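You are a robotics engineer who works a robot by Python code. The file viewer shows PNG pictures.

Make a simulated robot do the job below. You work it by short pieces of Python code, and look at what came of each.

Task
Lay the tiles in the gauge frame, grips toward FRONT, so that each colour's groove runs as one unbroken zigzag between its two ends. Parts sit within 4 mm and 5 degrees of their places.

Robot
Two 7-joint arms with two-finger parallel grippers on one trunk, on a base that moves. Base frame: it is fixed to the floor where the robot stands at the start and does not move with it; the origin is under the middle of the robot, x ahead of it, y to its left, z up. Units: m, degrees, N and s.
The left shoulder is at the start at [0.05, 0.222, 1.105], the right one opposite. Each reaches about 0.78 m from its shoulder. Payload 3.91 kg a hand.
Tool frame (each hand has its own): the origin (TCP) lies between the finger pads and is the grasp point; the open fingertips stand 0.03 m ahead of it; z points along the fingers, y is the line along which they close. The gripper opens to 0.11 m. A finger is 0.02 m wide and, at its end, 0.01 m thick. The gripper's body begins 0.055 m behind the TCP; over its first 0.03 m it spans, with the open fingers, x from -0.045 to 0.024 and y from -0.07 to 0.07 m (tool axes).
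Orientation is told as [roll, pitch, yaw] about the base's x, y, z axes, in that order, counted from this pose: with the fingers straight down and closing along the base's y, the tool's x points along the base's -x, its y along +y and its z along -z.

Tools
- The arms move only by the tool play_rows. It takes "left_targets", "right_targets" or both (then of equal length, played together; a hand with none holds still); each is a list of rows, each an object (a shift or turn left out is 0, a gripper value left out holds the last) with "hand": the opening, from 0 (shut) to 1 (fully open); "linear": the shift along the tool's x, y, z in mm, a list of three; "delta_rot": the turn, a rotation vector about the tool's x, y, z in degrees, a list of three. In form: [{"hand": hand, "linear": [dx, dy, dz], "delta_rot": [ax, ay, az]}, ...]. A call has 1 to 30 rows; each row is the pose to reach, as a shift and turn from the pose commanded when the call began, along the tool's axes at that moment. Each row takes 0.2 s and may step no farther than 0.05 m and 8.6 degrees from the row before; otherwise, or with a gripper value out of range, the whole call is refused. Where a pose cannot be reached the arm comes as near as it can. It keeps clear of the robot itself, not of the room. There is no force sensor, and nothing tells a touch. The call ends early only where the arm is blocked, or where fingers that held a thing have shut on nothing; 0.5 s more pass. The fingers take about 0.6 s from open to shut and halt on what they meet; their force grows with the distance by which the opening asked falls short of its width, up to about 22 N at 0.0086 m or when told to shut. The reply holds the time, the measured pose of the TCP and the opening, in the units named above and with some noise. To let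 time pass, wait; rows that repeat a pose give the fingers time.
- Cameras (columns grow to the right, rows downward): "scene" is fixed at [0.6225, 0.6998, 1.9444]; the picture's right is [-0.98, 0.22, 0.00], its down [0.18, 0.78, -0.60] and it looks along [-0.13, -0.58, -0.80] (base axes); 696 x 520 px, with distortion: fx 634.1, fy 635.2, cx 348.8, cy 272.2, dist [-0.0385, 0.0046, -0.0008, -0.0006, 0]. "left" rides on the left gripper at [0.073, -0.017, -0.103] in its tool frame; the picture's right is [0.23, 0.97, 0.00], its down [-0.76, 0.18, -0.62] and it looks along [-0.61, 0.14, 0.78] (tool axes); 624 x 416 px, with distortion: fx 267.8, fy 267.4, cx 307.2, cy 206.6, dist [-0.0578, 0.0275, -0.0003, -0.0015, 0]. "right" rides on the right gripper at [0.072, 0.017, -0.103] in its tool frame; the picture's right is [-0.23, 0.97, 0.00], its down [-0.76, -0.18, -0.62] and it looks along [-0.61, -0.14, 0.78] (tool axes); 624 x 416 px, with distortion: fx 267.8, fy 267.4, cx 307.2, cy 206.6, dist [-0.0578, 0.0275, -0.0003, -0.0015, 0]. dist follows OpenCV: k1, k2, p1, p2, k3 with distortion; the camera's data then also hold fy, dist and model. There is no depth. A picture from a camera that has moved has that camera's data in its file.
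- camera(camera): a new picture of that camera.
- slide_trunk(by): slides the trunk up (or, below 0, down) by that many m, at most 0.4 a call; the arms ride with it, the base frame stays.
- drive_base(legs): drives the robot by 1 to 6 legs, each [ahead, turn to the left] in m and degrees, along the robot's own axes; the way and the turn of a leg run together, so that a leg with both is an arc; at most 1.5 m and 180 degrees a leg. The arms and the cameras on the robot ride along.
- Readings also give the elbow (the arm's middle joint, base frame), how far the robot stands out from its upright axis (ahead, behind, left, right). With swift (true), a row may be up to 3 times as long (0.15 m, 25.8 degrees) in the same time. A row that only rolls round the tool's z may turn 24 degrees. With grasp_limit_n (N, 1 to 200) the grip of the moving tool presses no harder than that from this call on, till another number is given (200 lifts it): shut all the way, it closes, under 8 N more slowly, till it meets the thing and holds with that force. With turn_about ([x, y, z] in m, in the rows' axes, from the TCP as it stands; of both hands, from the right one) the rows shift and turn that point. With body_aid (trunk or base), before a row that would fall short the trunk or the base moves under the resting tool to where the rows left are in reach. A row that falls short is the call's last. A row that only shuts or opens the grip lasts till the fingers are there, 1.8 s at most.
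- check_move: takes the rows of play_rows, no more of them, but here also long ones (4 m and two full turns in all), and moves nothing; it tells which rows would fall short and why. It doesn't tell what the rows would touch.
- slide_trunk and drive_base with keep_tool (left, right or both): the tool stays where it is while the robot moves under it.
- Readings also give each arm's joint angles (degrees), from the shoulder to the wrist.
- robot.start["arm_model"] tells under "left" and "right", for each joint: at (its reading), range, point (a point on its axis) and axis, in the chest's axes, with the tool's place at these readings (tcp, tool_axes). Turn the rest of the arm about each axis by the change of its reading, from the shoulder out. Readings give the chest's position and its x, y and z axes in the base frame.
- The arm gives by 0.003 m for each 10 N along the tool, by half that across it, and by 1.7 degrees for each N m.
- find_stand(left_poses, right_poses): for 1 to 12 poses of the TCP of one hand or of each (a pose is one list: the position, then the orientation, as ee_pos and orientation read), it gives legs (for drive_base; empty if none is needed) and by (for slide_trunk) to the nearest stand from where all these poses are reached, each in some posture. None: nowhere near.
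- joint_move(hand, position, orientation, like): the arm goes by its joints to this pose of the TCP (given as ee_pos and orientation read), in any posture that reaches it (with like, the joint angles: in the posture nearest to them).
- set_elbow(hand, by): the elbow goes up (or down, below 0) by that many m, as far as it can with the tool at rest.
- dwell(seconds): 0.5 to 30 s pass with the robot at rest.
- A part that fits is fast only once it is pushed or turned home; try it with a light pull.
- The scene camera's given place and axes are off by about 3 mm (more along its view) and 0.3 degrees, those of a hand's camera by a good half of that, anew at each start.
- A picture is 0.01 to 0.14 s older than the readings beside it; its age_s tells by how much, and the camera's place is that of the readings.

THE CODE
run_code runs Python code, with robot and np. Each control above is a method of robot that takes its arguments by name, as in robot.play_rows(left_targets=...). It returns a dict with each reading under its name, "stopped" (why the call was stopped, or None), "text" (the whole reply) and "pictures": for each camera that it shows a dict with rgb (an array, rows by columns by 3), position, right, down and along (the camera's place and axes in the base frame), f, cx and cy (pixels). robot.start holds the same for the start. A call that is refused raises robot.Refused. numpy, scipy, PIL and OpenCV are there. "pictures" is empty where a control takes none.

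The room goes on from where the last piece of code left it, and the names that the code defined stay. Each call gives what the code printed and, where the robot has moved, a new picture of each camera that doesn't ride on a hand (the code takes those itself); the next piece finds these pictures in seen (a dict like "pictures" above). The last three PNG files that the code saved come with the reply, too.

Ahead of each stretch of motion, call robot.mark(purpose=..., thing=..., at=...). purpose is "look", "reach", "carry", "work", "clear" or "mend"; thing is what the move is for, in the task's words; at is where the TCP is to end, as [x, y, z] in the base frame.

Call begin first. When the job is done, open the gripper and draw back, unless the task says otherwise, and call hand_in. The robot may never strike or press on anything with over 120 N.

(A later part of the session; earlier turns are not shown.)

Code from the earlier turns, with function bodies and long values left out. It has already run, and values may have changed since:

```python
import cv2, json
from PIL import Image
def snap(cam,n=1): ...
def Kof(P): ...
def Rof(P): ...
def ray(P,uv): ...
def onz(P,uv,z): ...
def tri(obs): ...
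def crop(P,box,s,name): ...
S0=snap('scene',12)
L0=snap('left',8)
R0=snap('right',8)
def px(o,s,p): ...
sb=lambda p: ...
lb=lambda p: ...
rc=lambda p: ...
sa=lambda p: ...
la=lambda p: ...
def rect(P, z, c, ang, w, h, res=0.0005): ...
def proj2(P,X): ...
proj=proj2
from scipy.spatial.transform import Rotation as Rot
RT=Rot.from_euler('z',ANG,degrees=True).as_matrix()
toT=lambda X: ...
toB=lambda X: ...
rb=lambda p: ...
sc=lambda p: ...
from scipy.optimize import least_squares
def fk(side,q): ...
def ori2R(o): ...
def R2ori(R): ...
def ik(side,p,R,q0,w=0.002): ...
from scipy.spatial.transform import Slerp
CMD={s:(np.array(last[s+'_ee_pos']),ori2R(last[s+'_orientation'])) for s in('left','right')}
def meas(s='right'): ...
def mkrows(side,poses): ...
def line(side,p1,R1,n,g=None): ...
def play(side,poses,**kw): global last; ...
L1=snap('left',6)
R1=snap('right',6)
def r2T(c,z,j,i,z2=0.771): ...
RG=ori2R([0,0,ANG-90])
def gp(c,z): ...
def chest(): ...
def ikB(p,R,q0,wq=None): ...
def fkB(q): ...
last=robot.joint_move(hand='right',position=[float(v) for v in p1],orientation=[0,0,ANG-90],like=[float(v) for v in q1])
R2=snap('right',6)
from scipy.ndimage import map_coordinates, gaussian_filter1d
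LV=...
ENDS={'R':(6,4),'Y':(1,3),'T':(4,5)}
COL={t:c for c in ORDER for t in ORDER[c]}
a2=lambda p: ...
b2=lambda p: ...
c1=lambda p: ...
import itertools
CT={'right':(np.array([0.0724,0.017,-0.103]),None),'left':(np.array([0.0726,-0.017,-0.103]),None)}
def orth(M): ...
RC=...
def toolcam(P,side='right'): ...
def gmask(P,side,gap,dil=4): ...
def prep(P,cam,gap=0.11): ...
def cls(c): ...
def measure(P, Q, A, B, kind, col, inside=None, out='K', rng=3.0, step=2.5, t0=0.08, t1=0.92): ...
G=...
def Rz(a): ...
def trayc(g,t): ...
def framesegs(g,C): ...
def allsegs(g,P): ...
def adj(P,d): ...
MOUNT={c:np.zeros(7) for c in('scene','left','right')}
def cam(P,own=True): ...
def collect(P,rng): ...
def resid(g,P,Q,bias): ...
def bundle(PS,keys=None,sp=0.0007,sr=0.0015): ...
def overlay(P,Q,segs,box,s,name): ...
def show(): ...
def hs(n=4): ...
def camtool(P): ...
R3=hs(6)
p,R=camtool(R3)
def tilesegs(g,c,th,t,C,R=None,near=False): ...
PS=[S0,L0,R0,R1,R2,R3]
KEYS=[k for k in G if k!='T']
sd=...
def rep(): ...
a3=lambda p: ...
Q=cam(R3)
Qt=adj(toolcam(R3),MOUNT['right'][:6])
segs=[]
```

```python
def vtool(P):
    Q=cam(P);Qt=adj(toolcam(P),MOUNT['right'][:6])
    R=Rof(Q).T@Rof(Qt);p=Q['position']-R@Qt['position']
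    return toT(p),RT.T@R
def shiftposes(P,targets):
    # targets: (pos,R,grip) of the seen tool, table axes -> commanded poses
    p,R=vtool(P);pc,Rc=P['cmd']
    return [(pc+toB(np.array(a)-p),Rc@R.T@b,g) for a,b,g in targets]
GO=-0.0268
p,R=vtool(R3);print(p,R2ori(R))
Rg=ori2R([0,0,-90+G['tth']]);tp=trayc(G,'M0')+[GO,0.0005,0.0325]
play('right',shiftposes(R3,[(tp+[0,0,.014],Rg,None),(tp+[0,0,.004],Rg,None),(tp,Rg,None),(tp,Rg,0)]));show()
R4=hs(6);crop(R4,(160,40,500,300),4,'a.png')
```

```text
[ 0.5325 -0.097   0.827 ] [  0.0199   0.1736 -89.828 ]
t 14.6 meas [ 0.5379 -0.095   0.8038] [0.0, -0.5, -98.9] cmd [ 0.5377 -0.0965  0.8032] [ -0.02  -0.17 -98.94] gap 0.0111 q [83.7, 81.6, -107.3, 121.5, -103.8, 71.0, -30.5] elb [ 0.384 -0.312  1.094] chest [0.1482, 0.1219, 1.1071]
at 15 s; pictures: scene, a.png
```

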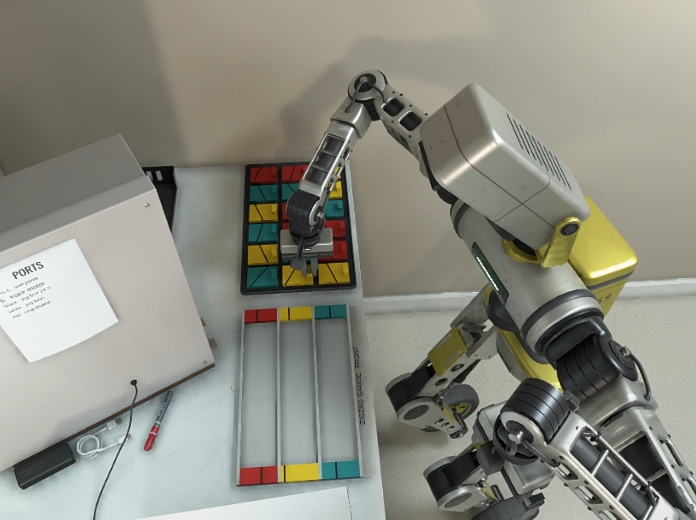

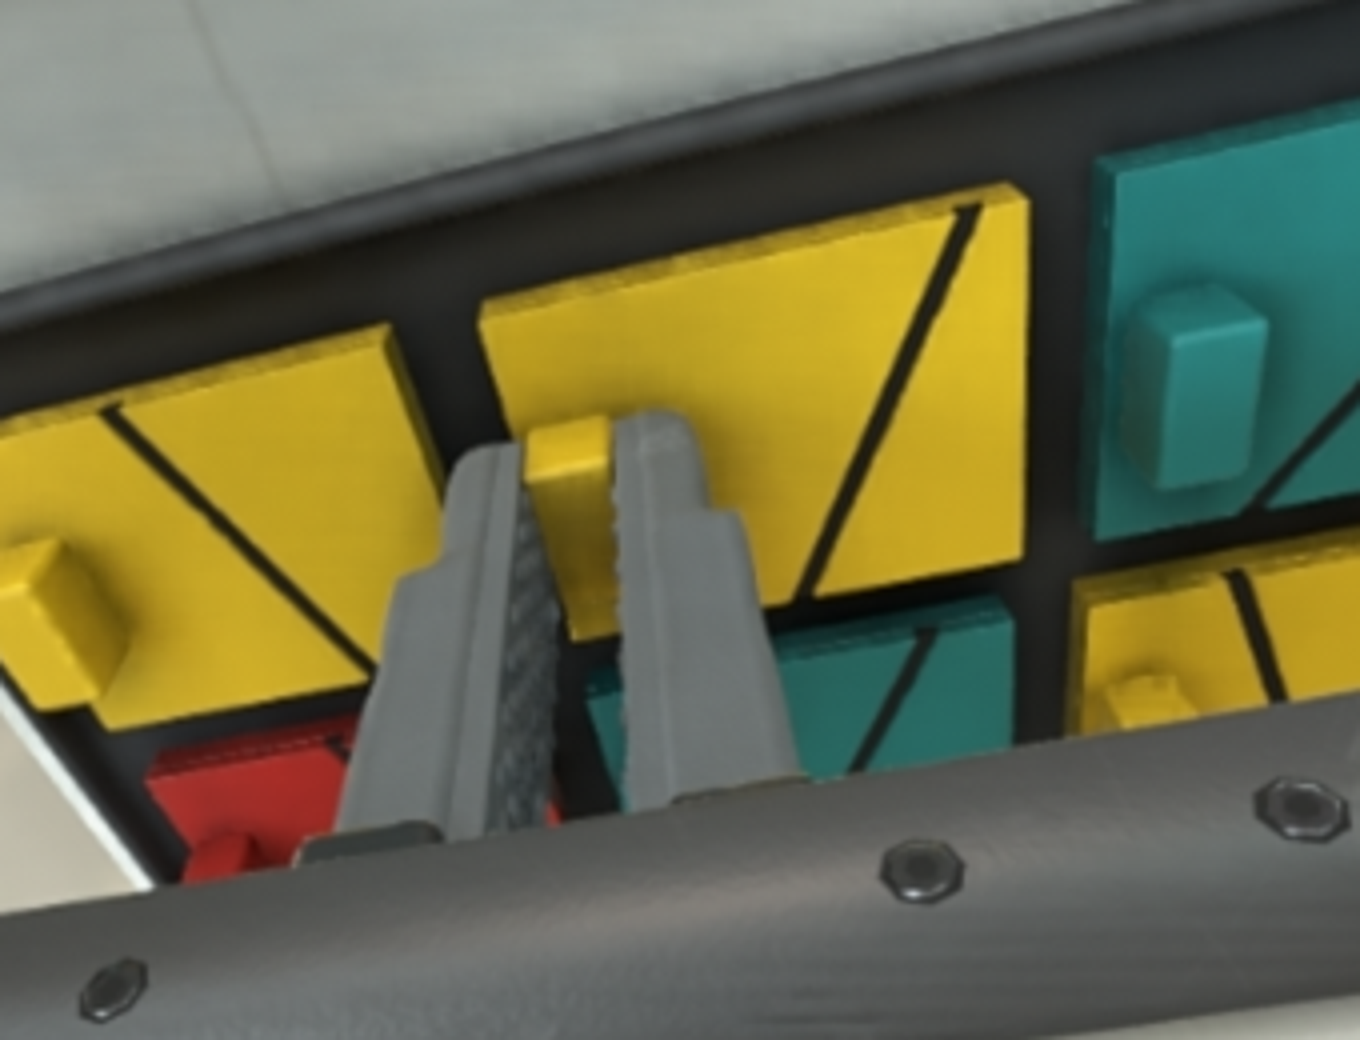

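```python
INTRAY=set(LV)
def fitheld(P,t,init=None,out='K',tiltsd=1.0,rngs=(5,2.5,2)):
    # tile pose in 'level tool' axes (table axes when tool is at yaw -90), origin TCP
    Qt=adj(toolcam(P),MOUNT['right'][:6]);Rl=RT@ori2R([0,0,-90])
    Q=dict(Qt);Q['position']=Rl@Qt['position'];Q['right'],Q['down'],Q['along']=Rof(Qt)@Rl.T
    C=toT(Q['position']);x=np.array([-GO,0,-0.0325,0,0,0.]) if init is None else np.array(init);x0=x.copy()
    S=lambda x,near=False:tilesegs(G,x[:3],0,t,C,Rot.from_euler('xyz',x[3:],degrees=True).as_matrix(),near)
    for rng in rngs:
        obs={}
        for k,(A,B,kind,ins) in S(x).items():
            m=measure(P,Q,A,B,kind,COL[t],ins,out,rng,step=1.5,t0=.04,t1=.96)
            if m is not None: obs[k]=m
        def f(x):
            s=S(x);r=[]
            for k,m in obs.items():
                A,B=s[k][:2];r.append(((proj(Q,toB(A+(B-A)*m[:,:1]))-m[:,1:3])*m[:,3:5]).sum(1)+MOUNT['right'][6]*m[:,5])
            return np.r_[np.concatenate(r),0.3*(x-x0)/[.005,.005,.003,tiltsd,tiltsd,5]]
        s=least_squares(f,x,loss='soft_l1',f_scale=.3,x_scale=[.001]*3+[1]*3);x=s.x
    return x,{k:len(m) for k,m in obs.items()},np.median(abs(s.fun)),Q,S(x,True)
INTRAY.discard('M0');R4['tiles']=set(INTRAY);PS.append(R4)
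for rng in(4,2):
    collect(R4,rng);sd,st=bundle(PS,KEYS)
print(st);rep()
p,R=camtool(R4);print(toT(p),R2ori(R));p,R=vtool(R4);print(p,R2ori(R))
h=fitheld(R4,'M0');print(h[:3]);overlay(R4,h[3],h[4].values(),(260,70,440,220),7,'a.png')
```

```text
[(526, 0.08), (530, 0.07), (222, 0.07), (561, 0.07), (421, 0.07), (367, 0.06), (241, 0.07)]
{'tx': (0.56167, 0.00058), 'ty': (-0.097, 0.00054), 'tz': (0.77132, 0.00146), 'tth': (-0.06283, 0.10206), 'px': (0.08162, 0.00019), 'py': (0.06627, 0.00014), 'D': (0.0697, 0.00021), 'W': (0.05391, 0.00022), 'l0': (0.03481, 0.00015), 'lp': (0.0067, 3e-05), 'fx': (0.56996, 0.0008), 'fy': (0.18753, 0.00089), 'fz': (0.77327, 0.00147), 'fth': (-0.07863, 0.10402), 'LP': (0.07645, 0.0002), 'LW': (0.07123, 0.00025), 'LL': (0.32383, 0.00087), 'EB': (0.0315, 0.00041)}
{'scene': array([0.0006, 0.0002, 0.0084, 0.002 , 0.002 , 0.0017, 0.0837]), 'left': array([-0.0005, -0.0002, -0.    , -0.0016,  0.0024,  0.0011,  0.1389]), 'right': array([ 0.0004,  0.0006, -0.0004,  0.0005,  0.0012,  0.0017,  0.2666])}
[[ 0.      0.      0.0001  0.0002  0.0002  0.0002]
 [-0.0001 -0.     -0.     -0.0004  0.0006  0.0003]
 [-0.0001 -0.0002  0.0004  0.0002 -0.0005 -0.001 ]
 [ 0.0002  0.0005 -0.0006 -0.0001  0.0001  0.0005]
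 [-0.      0.0001 -0.0008  0.0002  0.0003  0.0012]
 [-0.0004  0.0003  0.0004 -0.0005  0.0003 -0.0003]
 [ 0.0004 -0.0005  0.0006  0.0003  0.     -0.    ]]
[ 0.5357 -0.0961  0.8044] [  0.0258  -0.3509 -98.9958]
[ 0.5361 -0.0962  0.8036] [  0.0295  -0.3345 -90.2944]
(array([ 0.0266, -0.0005, -0.0321, -0.1196,  0.1734, -0.2113]), {'g': 40, 'b': 40, 'f': 10, 'r': 19}, np.float64(0.07262934567795186))
at 15 s; pictures: a.png
```

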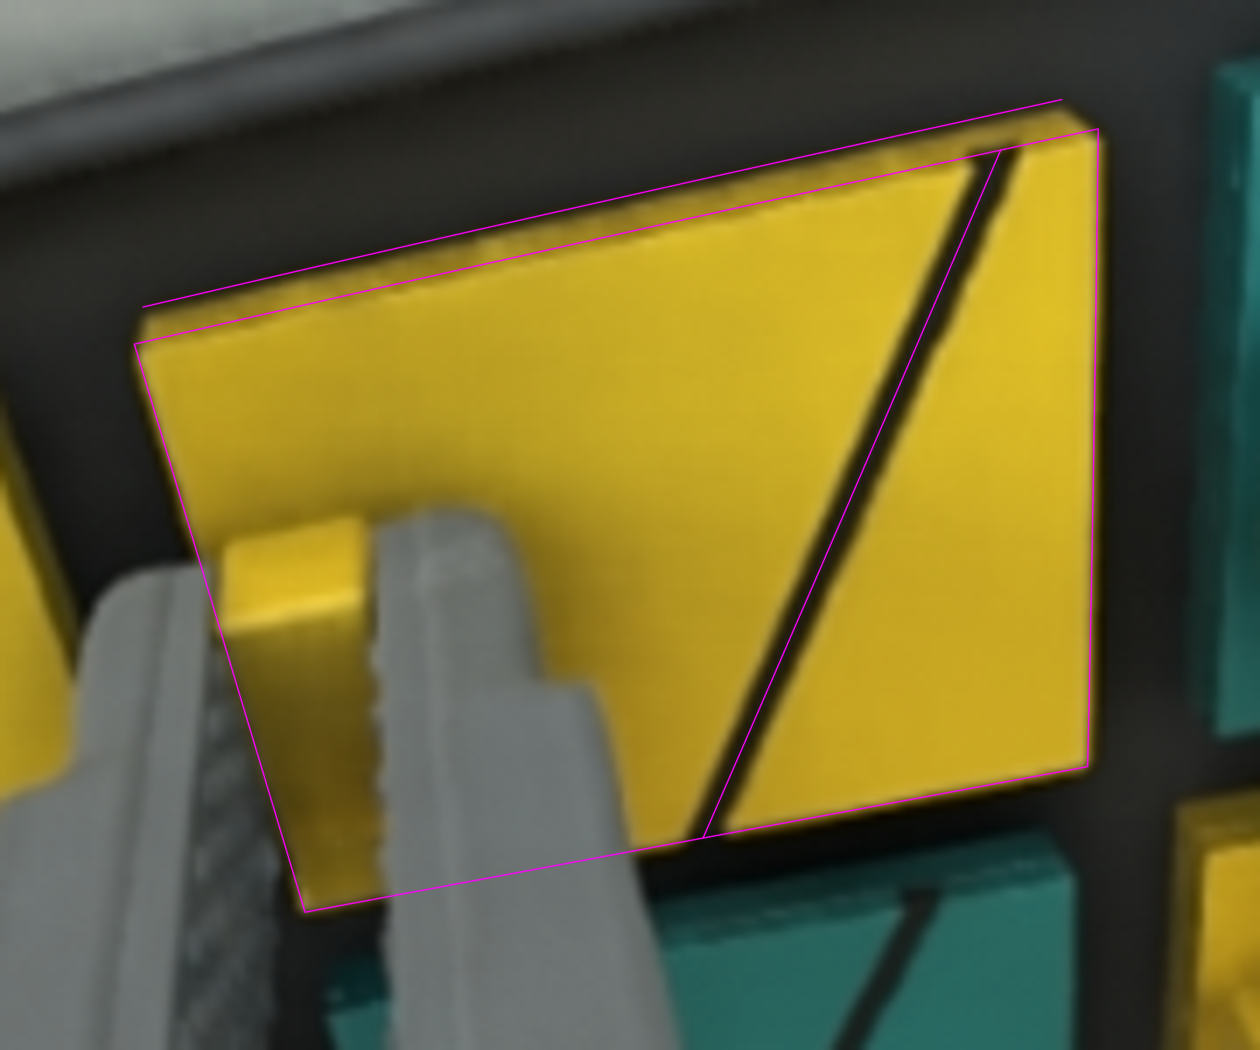

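```python
G['T']=0.007
def arc(p1,R1,ztop,g=None,rz=0.018,rh=0.035,gat=0):
    p0,R0_=CMD['right'];p1=np.array(p1);d=p1[:2]-p0[:2];Lh=np.linalg.norm(d);u=d/Lh;rh=min(rh,Lh/2)
    a=np.linspace(0,np.pi/2,20);r0=min(rz,ztop-p0[2]);r1=min(rz,ztop-p1[2])
    hz=np.vstack([[0,p0[2]],np.c_[rh*(1-np.cos(a)),ztop-r0+r0*np.sin(a)],np.c_[Lh-rh+rh*np.sin(a),ztop-r1+r1*np.cos(a)],[Lh,p1[2]]])
    s=np.r_[0,np.cumsum(np.linalg.norm(np.diff(hz,axis=0),axis=1)+1e-9)]
    for n in range(4,30):
        i=np.arange(n);st=np.minimum(np.minimum(0.008+0.010*i,0.004+0.008*(n-1-i)),0.048)
        if st.sum()>=s[-1]: break
    ss=np.cumsum(st)*s[-1]/st.sum();sl=Slerp([0,1],Rot.from_matrix([R0_,R1]));out=[]
    for j,v in enumerate(ss):
        h=np.interp(v,s,hz[:,0]);z=np.interp(v,s,hz[:,1])
        out.append((np.r_[p0[:2]+u*h,z],sl(float(np.clip(h/Lh,0,1))).as_matrix(),g if j>=gat else None))
    return out
def slotc(col,k): return np.array([G['fx'],G['fy'],G['fz']])+Rz(G['fth'])@np.array([{'R':1,'Y':0,'T':-1}[col]*G['LP'],(2.5-k)*G['LL']/6,0])
fl=lambda v:[float(a) for a in v]
H=h[0]
tp=slotc('Y',0)-H[:3]
robot.mark(purpose='carry',thing='yellow tile',at=fl(toB(tp)))
play('right',arc(toB(tp+[0.001,-0.004,0.011]),RG,0.848));show()
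R5=hs(6);crop(R5,(0,0,624,416),2,'a.png');crop(R5,(200,0,500,230),5,'b.png');p,R=camtool(R5);print(toT(p),R2ori(R))
```

```text
t 18.1 meas [0.5463 0.3182 0.8159] [-0.1, 0.1, -98.9] cmd [0.5445 0.319  0.8164] [  0.    0.  -98.7] gap 0.0111 q [82.8, 2.2, -100.3, 73.0, -93.8, 77.8, -1.1] elb [0.519 0.037 1.066] chest [0.1474, 0.1234, 1.1079]
[0.5451 0.3189 0.8154] [ -0.0844   0.0494 -98.9937]
at 18 s; pictures: scene, a.png, b.png
```

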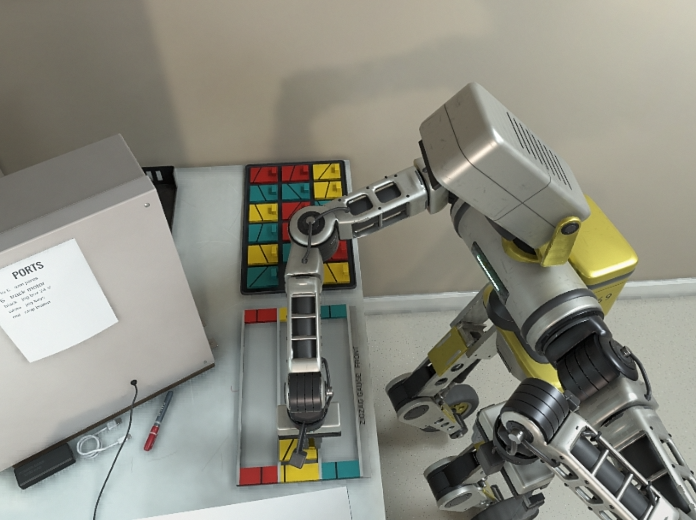

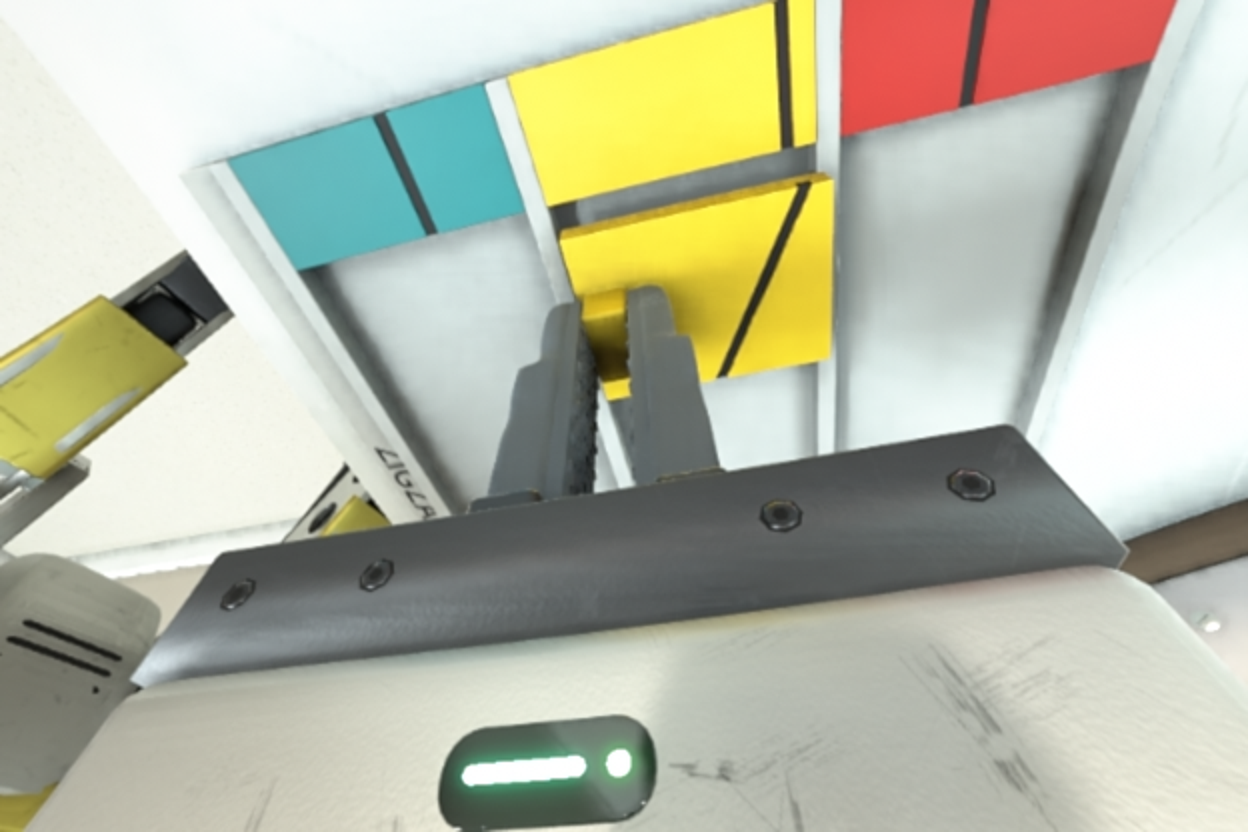

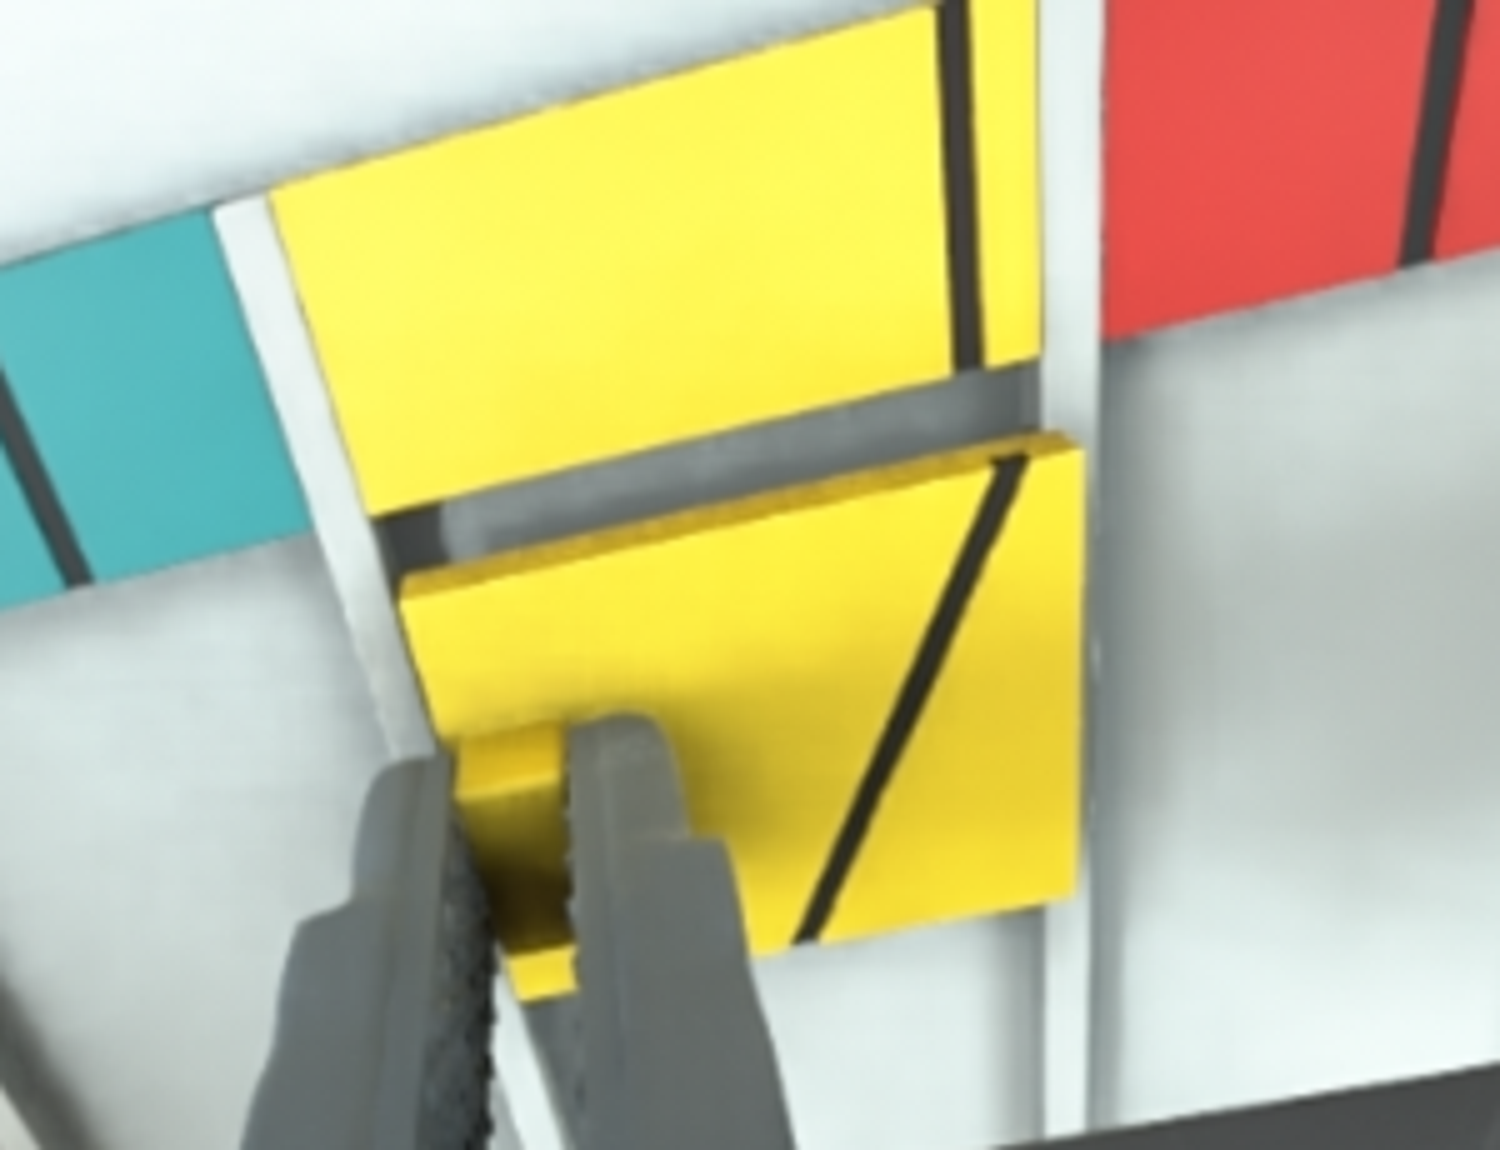

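```python
def measure(P,Q,A,B,kind,col,inside=None,out='K',rng=3.0,step=2.5,t0=0.08,t1=0.92,mask=None):
    mask=P['mask'] if mask is None else mask
    if min((toB([A,B])-Q['position'])@np.array(Q['along']))<0.02: return None
    a,b=proj(Q,[toB(A),toB(B)]);ln=np.linalg.norm(b-a)
    if not np.isfinite(ln): return None
    n=int(np.clip(ln/step,4,40));ts=np.linspace(t0,t1,n);X=A+(B-A)*ts[:,None]
    uv=proj(Q,toB(X));d=proj(Q,toB(X+(B-A)*1e-3))-uv;d/=np.linalg.norm(d,axis=1)[:,None]+1e-12;nn=np.c_[-d[:,1],d[:,0]]
    if inside is not None:
        sg=np.sign(((proj(Q,toB(X+np.array(inside)*1e-4))-uv)*nn).sum(1));nn=-nn*sg[:,None]
    H,W=mask.shape;s=np.arange(-rng-3,rng+3.01,0.25);res=[]
    for t,u,v in zip(ts,uv,nn):
        pts=u+s[:,None]*v
        if pts.min()<1 or pts[:,0].max()>W-2 or pts[:,1].max()>H-2: continue
        if mask[int(round(u[1])),int(round(u[0]))]: continue
        pr=cv2.remap(P['f32'],pts[None,:,0].astype(np.float32),pts[None,:,1].astype(np.float32),cv2.INTER_CUBIC)[0]
        Y=pr@[.299,.587,.114]
        if kind=='groove':
            g=gaussian_filter1d(Y,12)-gaussian_filter1d(Y,8) if np.linalg.norm(toB(A)-Q['position'])<0.25 else gaussian_filter1d(Y,8)-gaussian_filter1d(Y,4)
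            i=12+np.argmax(g[12:-12])
            if i in(12,len(s)-13) or g[i]<1.2: continue
            if cls(pr[max(i-22,0)])!=col or cls(pr[min(i+22,len(s)-1)])!=col: continue
            sgn=0
        else:
            if kind=='rail' or out in('K','S'): g=-gaussian_filter1d(Y,3,order=1)
            else: g=np.linalg.norm(gaussian_filter1d(pr,3,order=1,axis=0),axis=1)/1.7
            i=12+np.argmax(g[12:-12])
            if i in(12,len(s)-13) or g[i]<(1.0 if kind=='rail' or out=='S' else 1.5): continue
            ci,co=cls(pr[i-11]),cls(pr[i+(11 if out=='K' else 7)])
            if ci!=col: continue
            if kind=='rail':
                if co not in 'GK': continue
            elif out=='K':
                if co!='K': continue
            elif out=='G' and co==col: continue
            sgn=float(np.clip((Y[i-9]-Y[i+9])/(Y[i-9]+Y[i+9])*1.6,-1,1))
        o=s[i]+0.25*0.5*(g[i-1]-g[i+1])/(g[i-1]-2*g[i]+g[i+1])
        res.append((t,*(u+o*v),*v,sgn))
    return np.array(res) if len(res)>=3 else None
def railsegs(g):
    R=Rz(g['fth']);c=np.array([g['fx'],g['fy'],g['fz']]);f=lambda *p:c+R@np.array(p);o={}
    for col,k in(('R',1),('Y',0),('T',-1)):
        for s in(1,-1):
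            x=k*g['LP']+s*g['LW']/2
            for j in range(6): o['W'+col+str(j),s]=(f(x,(3-j)*g['LL']/6,0),f(x,(2-j)*g['LL']/6,0),'rail',(s,0,0))
    return o
def tilesegs(g,c,th,t,C,R=None,near=False):
    R=Rz(th) if R is None else R
    D,W,T=g['D']/2,g['W']/2,g['T'];l,r=LV[t];Cl=R.T@(C-c);o={}
    f=lambda *p:c+R@np.array(p)
    o['g']=(f(g['l0']-g['lp']*l,W,0),f(g['l0']-g['lp']*r,-W,0),'groove',None)
    if near or Cl[0]<D+.003: o['b']=(f(D,W,0),f(D,-W,0),'edge',(-1,0,0))
    if near or Cl[0]>-D-.003: o['f']=(f(-D,W,0),f(-D,-W,0),'edge',(1,0,0))
    if near or Cl[1]<W+.003: o['l']=(f(-D,W,0),f(D,W,0),'edge',(0,-1,0))
    elif Cl[2]<0.17 and Cl[1]>W+.035: o['ls']=(f(-D,W,0),f(D,W,0),'edge',(0,-1,0))
    if near or Cl[1]>-W-.003: o['r']=(f(-D,-W,0),f(D,-W,0),'edge',(0,1,0))
    if near: o['lb']=(f(-D,W,-T),f(D,W,-T),'edge',(0,-1,0))
    return o
def allsegs(g,P):
    C=toT(P['position']);o=framesegs(g,C)
    if C[2]<1.0 and C[1]>0.05: o.update(railsegs(g))
    for t in P.get('tiles',LV):
        for k,v in tilesegs(g,trayc(g,t),g['tth'],t,C).items(): o[t,k]=v
    return o
def collect(P,rng):
    Q=cam(P);P['obs']={}
    for k,(A,B,kind,ins) in allsegs(G,P).items():
        E=k[0][0];col='G' if E=='W' else k[0][1] if E=='E' else COL[k[0]]
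        m=measure(P,Q,A,B,kind,col,ins,'G' if E in'EW' else 'S' if k[1]=='ls' else 'K',rng,mask=P.get('mask2'))
        if m is not None: P['obs'][k]=m
def fitheld(P,t,init=None,out='K',tiltsd=1.0,rngs=(5,2.5,2)):
    Qt=adj(toolcam(P),MOUNT['right'][:6]);Rl=RT@ori2R([0,0,-90])
    Q=dict(Qt);Q['position']=Rl@Qt['position'];Q['right'],Q['down'],Q['along']=Rof(Qt)@Rl.T
    C=toT(Q['position']);x=np.array([-GO,0,-0.0325,0,0,0.]) if init is None else np.array(init);x0=x.copy()
    S=lambda x,near=False:tilesegs(G,x[:3],0,t,C,Rot.from_euler('xyz',x[3:],degrees=True).as_matrix(),near)
    for rng in rngs:
        obs={}
        for k,(A,B,kind,ins) in S(x).items():
            m=measure(P,Q,A,B,kind,COL[t],ins,'S' if k=='ls' else out,min(rng,1.5) if k=='ls' else rng,step=1.5,t0=.04,t1=.96)
            if m is not None and not(k=='ls' and rng>3): obs[k]=m
        def f(x):
            s=S(x);r=[]
            for k,m in obs.items():
                if k not in s: r.append(np.zeros(len(m)));continue
                A,B=s[k][:2];r.append(((proj(Q,toB(A+(B-A)*m[:,:1]))-m[:,1:3])*m[:,3:5]).sum(1)+MOUNT['right'][6]*m[:,5])
            return np.r_[np.concatenate(r),0.3*(x-x0)/[.005,.005,.003,tiltsd,tiltsd,5]]
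        s=least_squares(f,x,loss='soft_l1',f_scale=.3,x_scale=[.001]*3+[1]*3);x=s.x
    m=np.zeros_like(P['mask']);pts=np.array([p for v in S(x,True).values() for p in v[:2]])
    cv2.fillConvexPoly(m,cv2.convexHull(proj(Q,toB(pts)).round().astype(np.int32)),1)
    P['mask2']=P['mask']|cv2.dilate(m,np.ones((9,9),np.uint8))
    return x,{k:len(m) for k,m in obs.items()},np.median(abs(s.fun)),Q,S(x,True)
h4=fitheld(R4,'M0');print(h4[:3]);h5=fitheld(R5,'M0',h4[0],'G');print(h5[:3])
R5['tiles']=set();PS.append(R5)
for rng in(4,2.5,2):
    for P in PS: collect(P,rng if P is R5 else 2)
    sd,st=bundle(PS,KEYS)
print(st);rep()
h4=fitheld(R4,'M0');print(h4[:3]);h5=fitheld(R5,'M0',h4[0],'G');print(h5[:3])
RL=ori2R([0,0,-90])
def heldpose(P,H):
    p,R=vtool(P);M=R@RL.T;return p+M@H[:3],M@Rot.from_euler('xyz',H[3:],degrees=True).as_matrix()
eul=lambda R:Rot.from_matrix(R).as_euler('xyz',degrees=True)
c,Rt=heldpose(R5,h5[0]);print('tile-slot',(c-slotc('Y',0))*1000,eul(Rt)-[0,0,G['fth']])
overlay(R5,cam(R5),list(allsegs(G,R5).values())+list(tilesegs(G,c,0,'M0',toT(R5['position']),Rt,True).values()),(100,0,600,260),3,'a.png')
print({k:len(v) for k,v in R5['obs'].items()})
```

```text
(array([ 0.0266, -0.0011, -0.0326,  0.8838, -0.7045,  0.1119]), {'g': 40, 'b': 40, 'f': 10, 'ls': 38, 'r': 19}, np.float64(0.06968917233254157))
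(array([ 0.0267, -0.0013, -0.0329,  1.1148, -0.5247,  0.1289]), {'g': 40, 'b': 40, 'f': 10, 'ls': 38, 'r': 18}, np.float64(0.0699897325635814))
[(507, 0.07), (526, 0.07), (214, 0.08), (592, 0.08), (466, 0.07), (516, 0.07), (374, 0.07), (510, 0.11)]
{'tx': (0.56191, 0.0005), 'ty': (-0.09674, 0.00046), 'tz': (0.77084, 0.00136), 'tth': (-0.07427, 0.0796), 'px': (0.0818, 0.00013), 'py': (0.06636, 0.00011), 'D': (0.06979, 0.00016), 'W': (0.05361, 0.00012), 'l0': (0.0347, 8e-05), 'lp': (0.00667, 2e-05), 'fx': (0.57032, 0.0006), 'fy': (0.18836, 0.00062), 'fz': (0.77278, 0.00137), 'fth': (-0.08233, 0.07717), 'LP': (0.07665, 0.00015), 'LW': (0.07124, 0.00014), 'LL': (0.32527, 0.00055), 'EB': (0.03094, 0.00023)}
{'scene': array([ 0.0002, -0.0002,  0.0051,  0.0013,  0.0023,  0.0018,  0.1216]), 'left': array([ 0.0001, -0.0004, -0.0001, -0.0023,  0.0022,  0.001 ,  0.185 ]), 'right': array([ 0.0004, -0.    , -0.0006, -0.0007,  0.0017,  0.0021,  0.3733])}
[[ 0.     -0.      0.0001  0.0001  0.0002  0.0002]
 [ 0.     -0.0001 -0.     -0.0006  0.0006  0.0003]
 [-0.0002 -0.0003  0.0004  0.0005 -0.0003 -0.0012]
 [ 0.0002  0.0006 -0.0007 -0.      0.0004  0.0002]
 [-0.      0.0001 -0.0011  0.001  -0.      0.0013]
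 [-0.0004  0.0002  0.0002 -0.0003 -0.0002 -0.0005]
 [ 0.0004 -0.0007  0.0005 -0.0001 -0.0005  0.0001]
 [ 0.0001  0.0001  0.0006 -0.0012  0.001   0.0007]]
(array([ 0.0269, -0.0007, -0.0328,  0.2484, -0.1111, -0.1207]), {'g': 40, 'b': 40, 'f': 10, 'ls': 38, 'r': 19}, np.float64(0.05124484028810905))
(array([ 0.027 , -0.0008, -0.033 ,  0.4868, -0.0025, -0.0893]), {'g': 40, 'b': 40, 'f': 10, 'ls': 38, 'r': 18}, np.float64(0.06860122201364773))
tile-slot [ 1.6107 -6.4793  9.2296] [ 0.4521  0.0296 -0.2952]
{('ER0', 'g'): 23, ('ER0', 'b'): 11, ('ER0', 'f'): 29, ('ER0', 'i'): 38, ('EY0', 'g'): 29, ('EY0', 'b'): 30, ('EY0', 'f'): 27, ('EY0', 'i'): 39, ('ET0', 'g'): 26, ('ET0', 'b'): 26, ('ET0', 'f'): 26, ('ET0', 'i'): 38, ('WR0', 1): 40, ('WR1', 1): 29, ('WR0', -1): 3, ('WR1', -1): 17, ('WY1', 1): 16, ('WY1', -1): 3, ('WT0', 1): 15, ('WT0', -1): 33, ('WT1', -1): 12}
at 18 s; pictures: a.png
```

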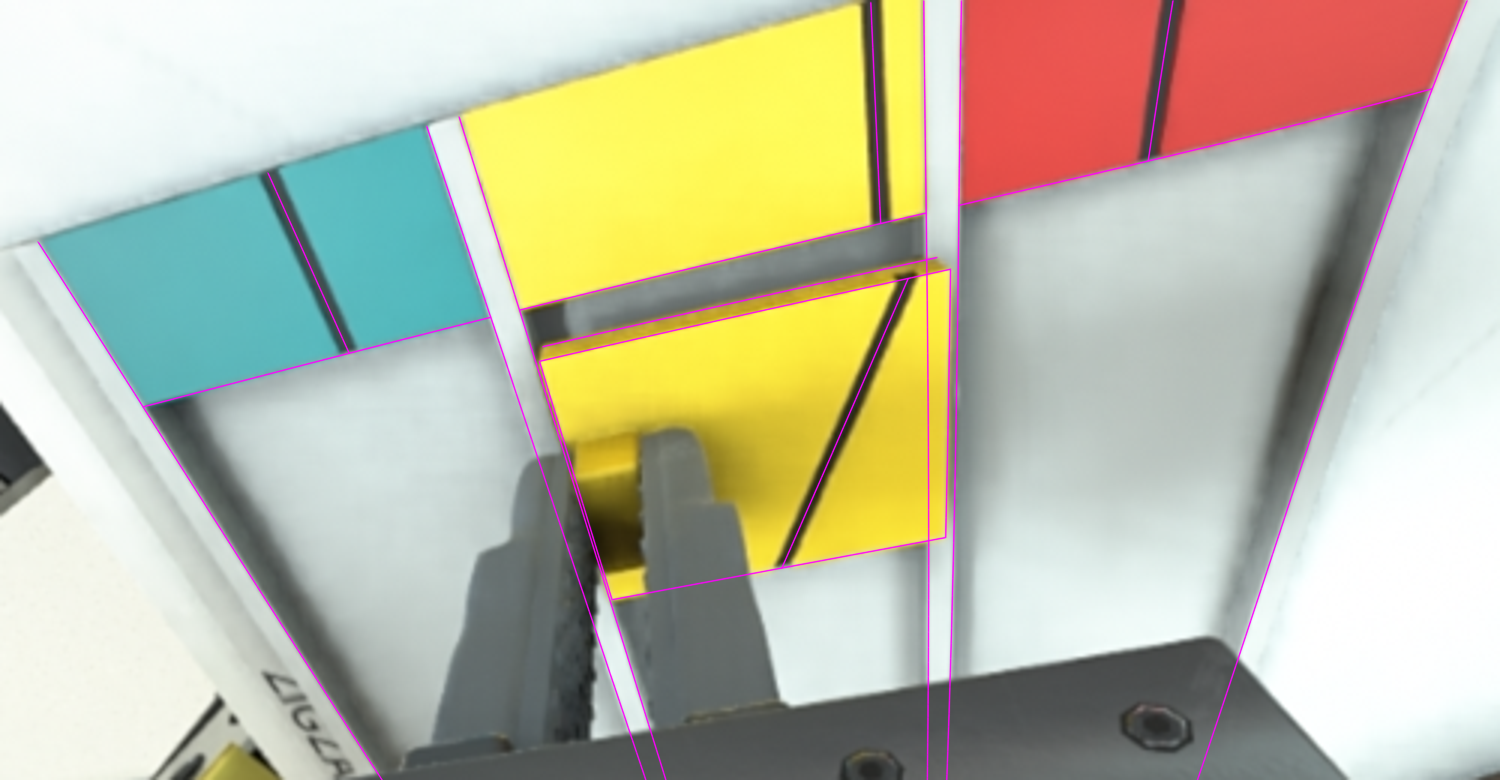

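```python
def locate(P,rngs=(5,3,2)):
    P['d']=np.zeros(6);M=MOUNT['right']
    for rng in rngs:
        collect(P,rng)
        f=lambda d:np.r_[resid(G,P,adj(P,M[:6]+d),M[6]),0.5*d/np.array([.001]*3+[.0015]*3)]
        s=least_squares(f,P['d'],loss='soft_l1' if rng>3 else 'cauchy',f_scale=.4,x_scale=.001);P['d']=s.x
    return len(s.fun),round(float(np.median(abs(s.fun))),3),P['d']*1000
def look_held(t,slot,H0,n=4,name='a.png'):
    P=hs(n);P['tiles']=set();h=fitheld(P,t,H0,'G');P['H']=h[0];st=locate(P)
    c,Rt=heldpose(P,h[0]);P['c']=c;P['Rt']=Rt;P['e']=Rz(-G['fth'])@(c-slotc(*slot))*1000;P['ea']=eul(Rt)-[0,0,G['fth']]
    p,R=vtool(P)
    print(' H',h[0].round(4),sum(h[1].values()),round(h[2],2),'loc',st[:2],st[2].round(1),'\n tile-slot',P['e'].round(2),P['ea'].round(2),'seen-cmd',((p-toT(P['cmd'][0]))*1000).round(2),eul(R@P['cmd'][1].T@RT).round(2))
    overlay(P,cam(P),list(allsegs(G,P).values())+list(tilesegs(G,c,0,t,toT(P['position']),Rt,True).values()),(150,0,550,260),3,name)
    return P
def tileposes(P,slot,offs,tilt=0.0):
    # offs in mm from the slot; yaw squared up, a share of the tilt too
    p,R=vtool(P);dR=Rot.from_euler('xyz',-P['ea']*[tilt,tilt,1],degrees=True).as_matrix()
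    return shiftposes(P,[(slotc(*slot)+Rz(G['fth'])@np.array(o)/1000+dR@(p-P['c']),dR@R,None) for o in offs])
P=look_held('M0',('Y',0),h4[0])
play('right',tileposes(P,('Y',0),[(0.4,-3,8.9),(0,-1.8,8.3)]));show()
P=look_held('M0',('Y',0),h4[0])
```

```text
H [ 0.027  -0.0008 -0.0331  0.4958 -0.021  -0.0733] 146 0.07 loc (517, 0.111) [ 0.1 -0.   0.6 -1.9  1.1  0.8] 
 tile-slot [ 1.63 -6.52  9.17] [ 0.42  0.02 -0.28] seen-cmd [ 0.68 -0.66 -1.32] [-0.07  0.04 -0.29]
t 18.9 meas [0.5434 0.3242 0.8157] [0.0, 0.0, -98.5] cmd [0.5429 0.3236 0.8155] [  0.    -0.   -98.42] gap 0.0111 q [82.6, 1.2, -100.3, 72.2, -93.8, 77.9, -1.4] elb [0.519 0.042 1.066] chest [0.1474, 0.1235, 1.1079]
 H [ 0.0269 -0.0007 -0.0329  0.6038 -0.0336 -0.0303] 146 0.06 loc (504, 0.12) [ 0.5 -0.4  1.5 -1.5  2.5  1.3] 
 tile-slot [-0.99 -1.37  8.89] [0.56 0.03 0.24] seen-cmd [-0.22 -0.43 -0.93] [-0.04  0.07 -0.1 ]
at 19 s; pictures: scene, a.png
```

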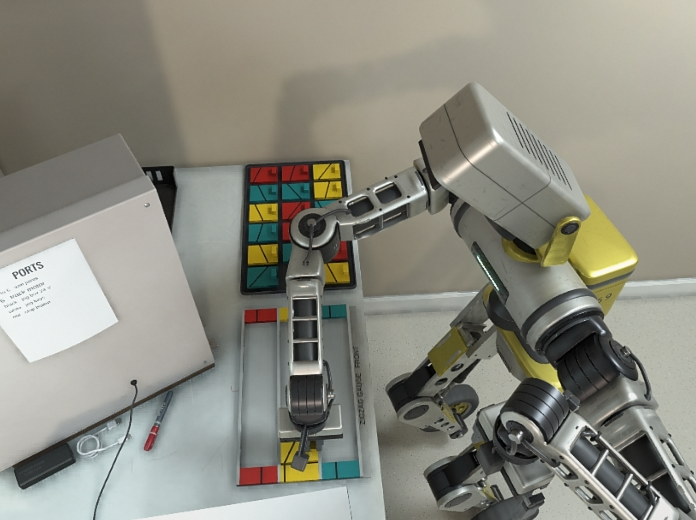

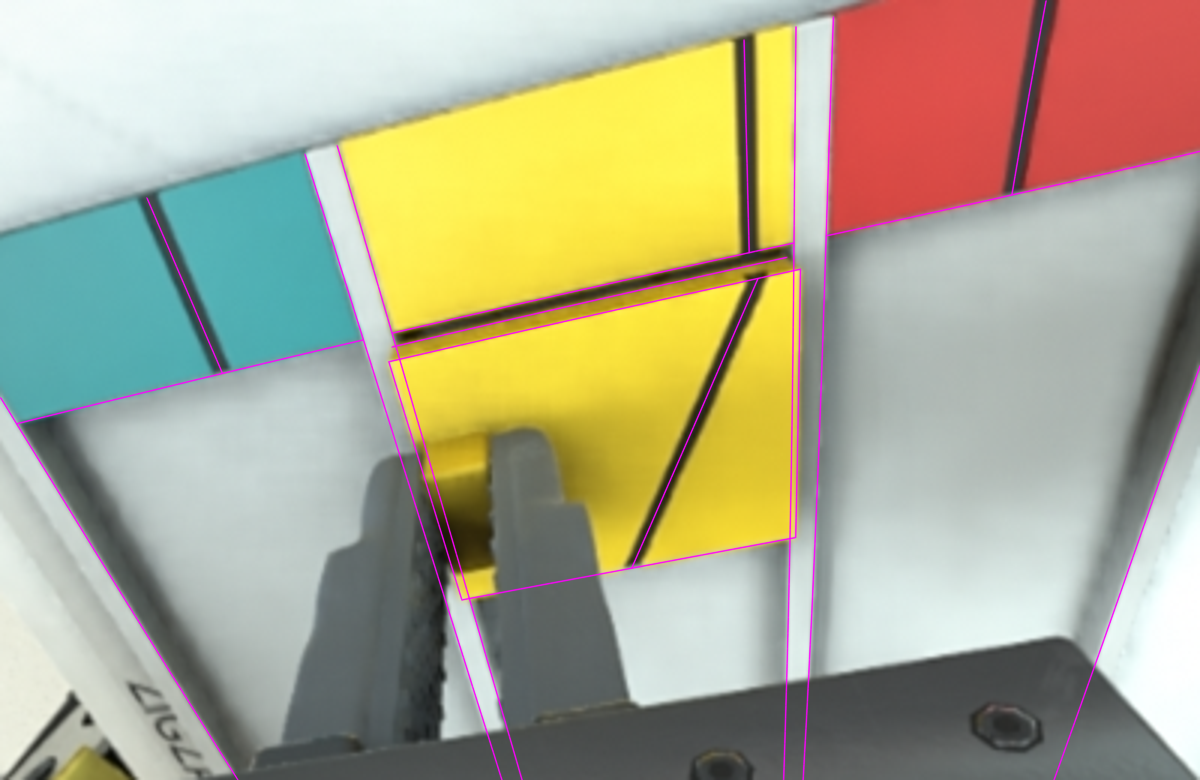

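```python
P['ea'][2]*=0.7
play('right',tileposes(P,('Y',0),[(-0.1,-1.2,7.3)]));show()
P=look_held('M0',('Y',0),h4[0])
```

```text
t 19.4 meas [0.5441 0.3252 0.8123] [0.0, 0.0, -98.5] cmd [0.5438 0.3238 0.8139] [  0.     0.   -98.58] gap 0.0111 q [82.5, 1.1, -100.3, 71.9, -93.9, 77.8, -1.6] elb [0.517 0.043 1.064] chest [0.1474, 0.1235, 1.1079]
 H [ 0.0269 -0.0007 -0.0328  0.5881 -0.0245 -0.0481] 146 0.05 loc (506, 0.12) [ 1.   0.2  0.2 -0.5  0.6  1. ] 
 tile-slot [-0.31 -1.24  7.86] [0.54 0.08 0.22] seen-cmd [-0.4  -0.59 -0.42] [-0.04  0.1   0.07]
at 19 s; pictures: scene, a.png
```

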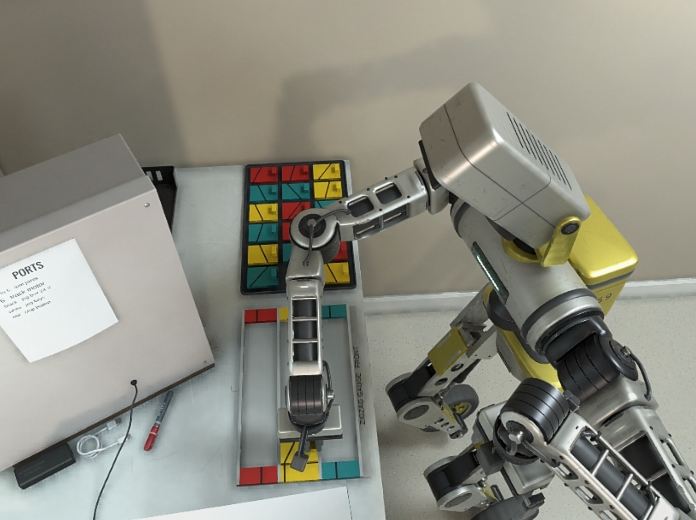

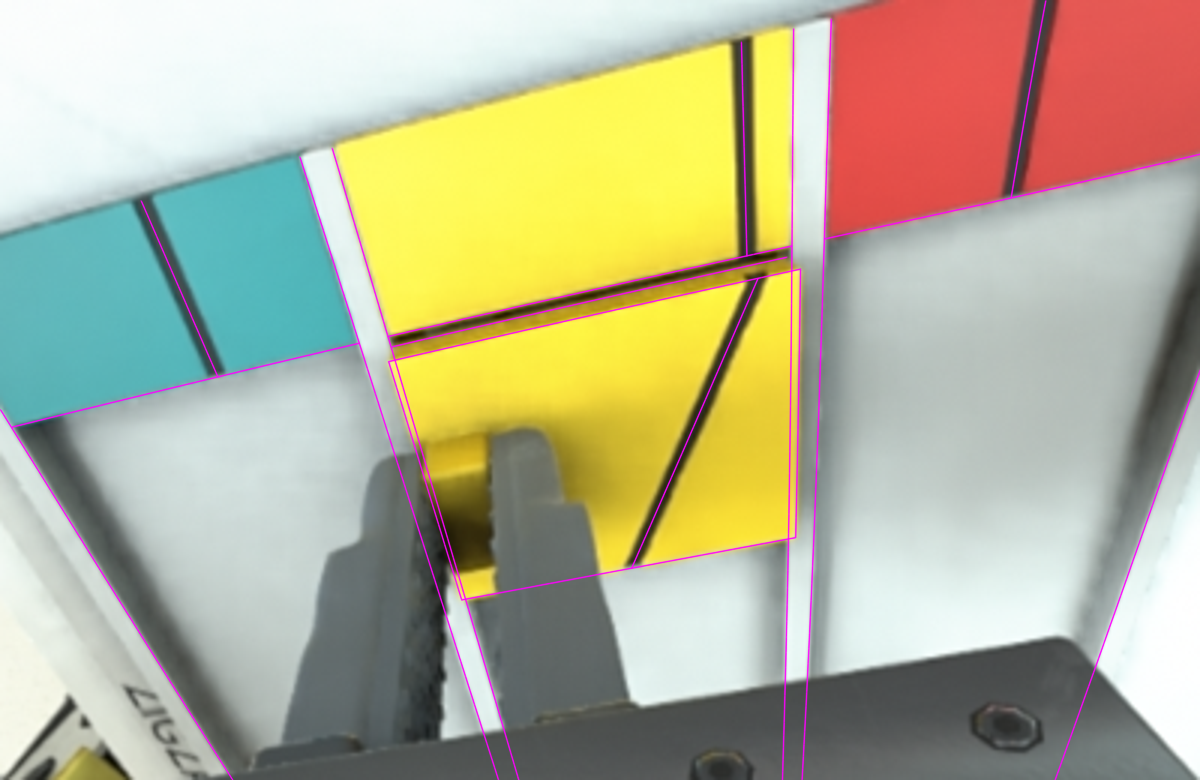

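```python
P['ea'][2]*=0.5
play('right',tileposes(P,('Y',0),[(0,-1.2,5.2),(0,-0.6,2.5),(0,0.2,0.6)]));show()
P=look_held('M0',('Y',0),h4[0]);crop(P,(240,40,460,220),6,'b.png')
```

```text
t 20.3 meas [0.5439 0.3251 0.8056] [0.0, 0.0, -98.5] cmd [0.5441 0.3253 0.8066] [  0.     0.   -98.69] gap 0.0111 q [81.8, 0.7, -100.7, 71.0, -94.3, 77.1, -1.9] elb [0.515 0.043 1.059] chest [0.1474, 0.1235, 1.1079]
 H [ 0.0269  0.0019 -0.0298 -0.2738 -0.1833 -0.1984] 109 0.06 loc (499, 0.111) [ 0.2  0.4  1.1 -1.2  2.2  0.4] 
 tile-slot [-0.31  2.56  3.52] [-0.28 -0.12  0.06] seen-cmd [-0.68 -0.88 -0.5 ] [-0.    0.06  0.17]
at 20 s; pictures: scene, a.png, b.png
```

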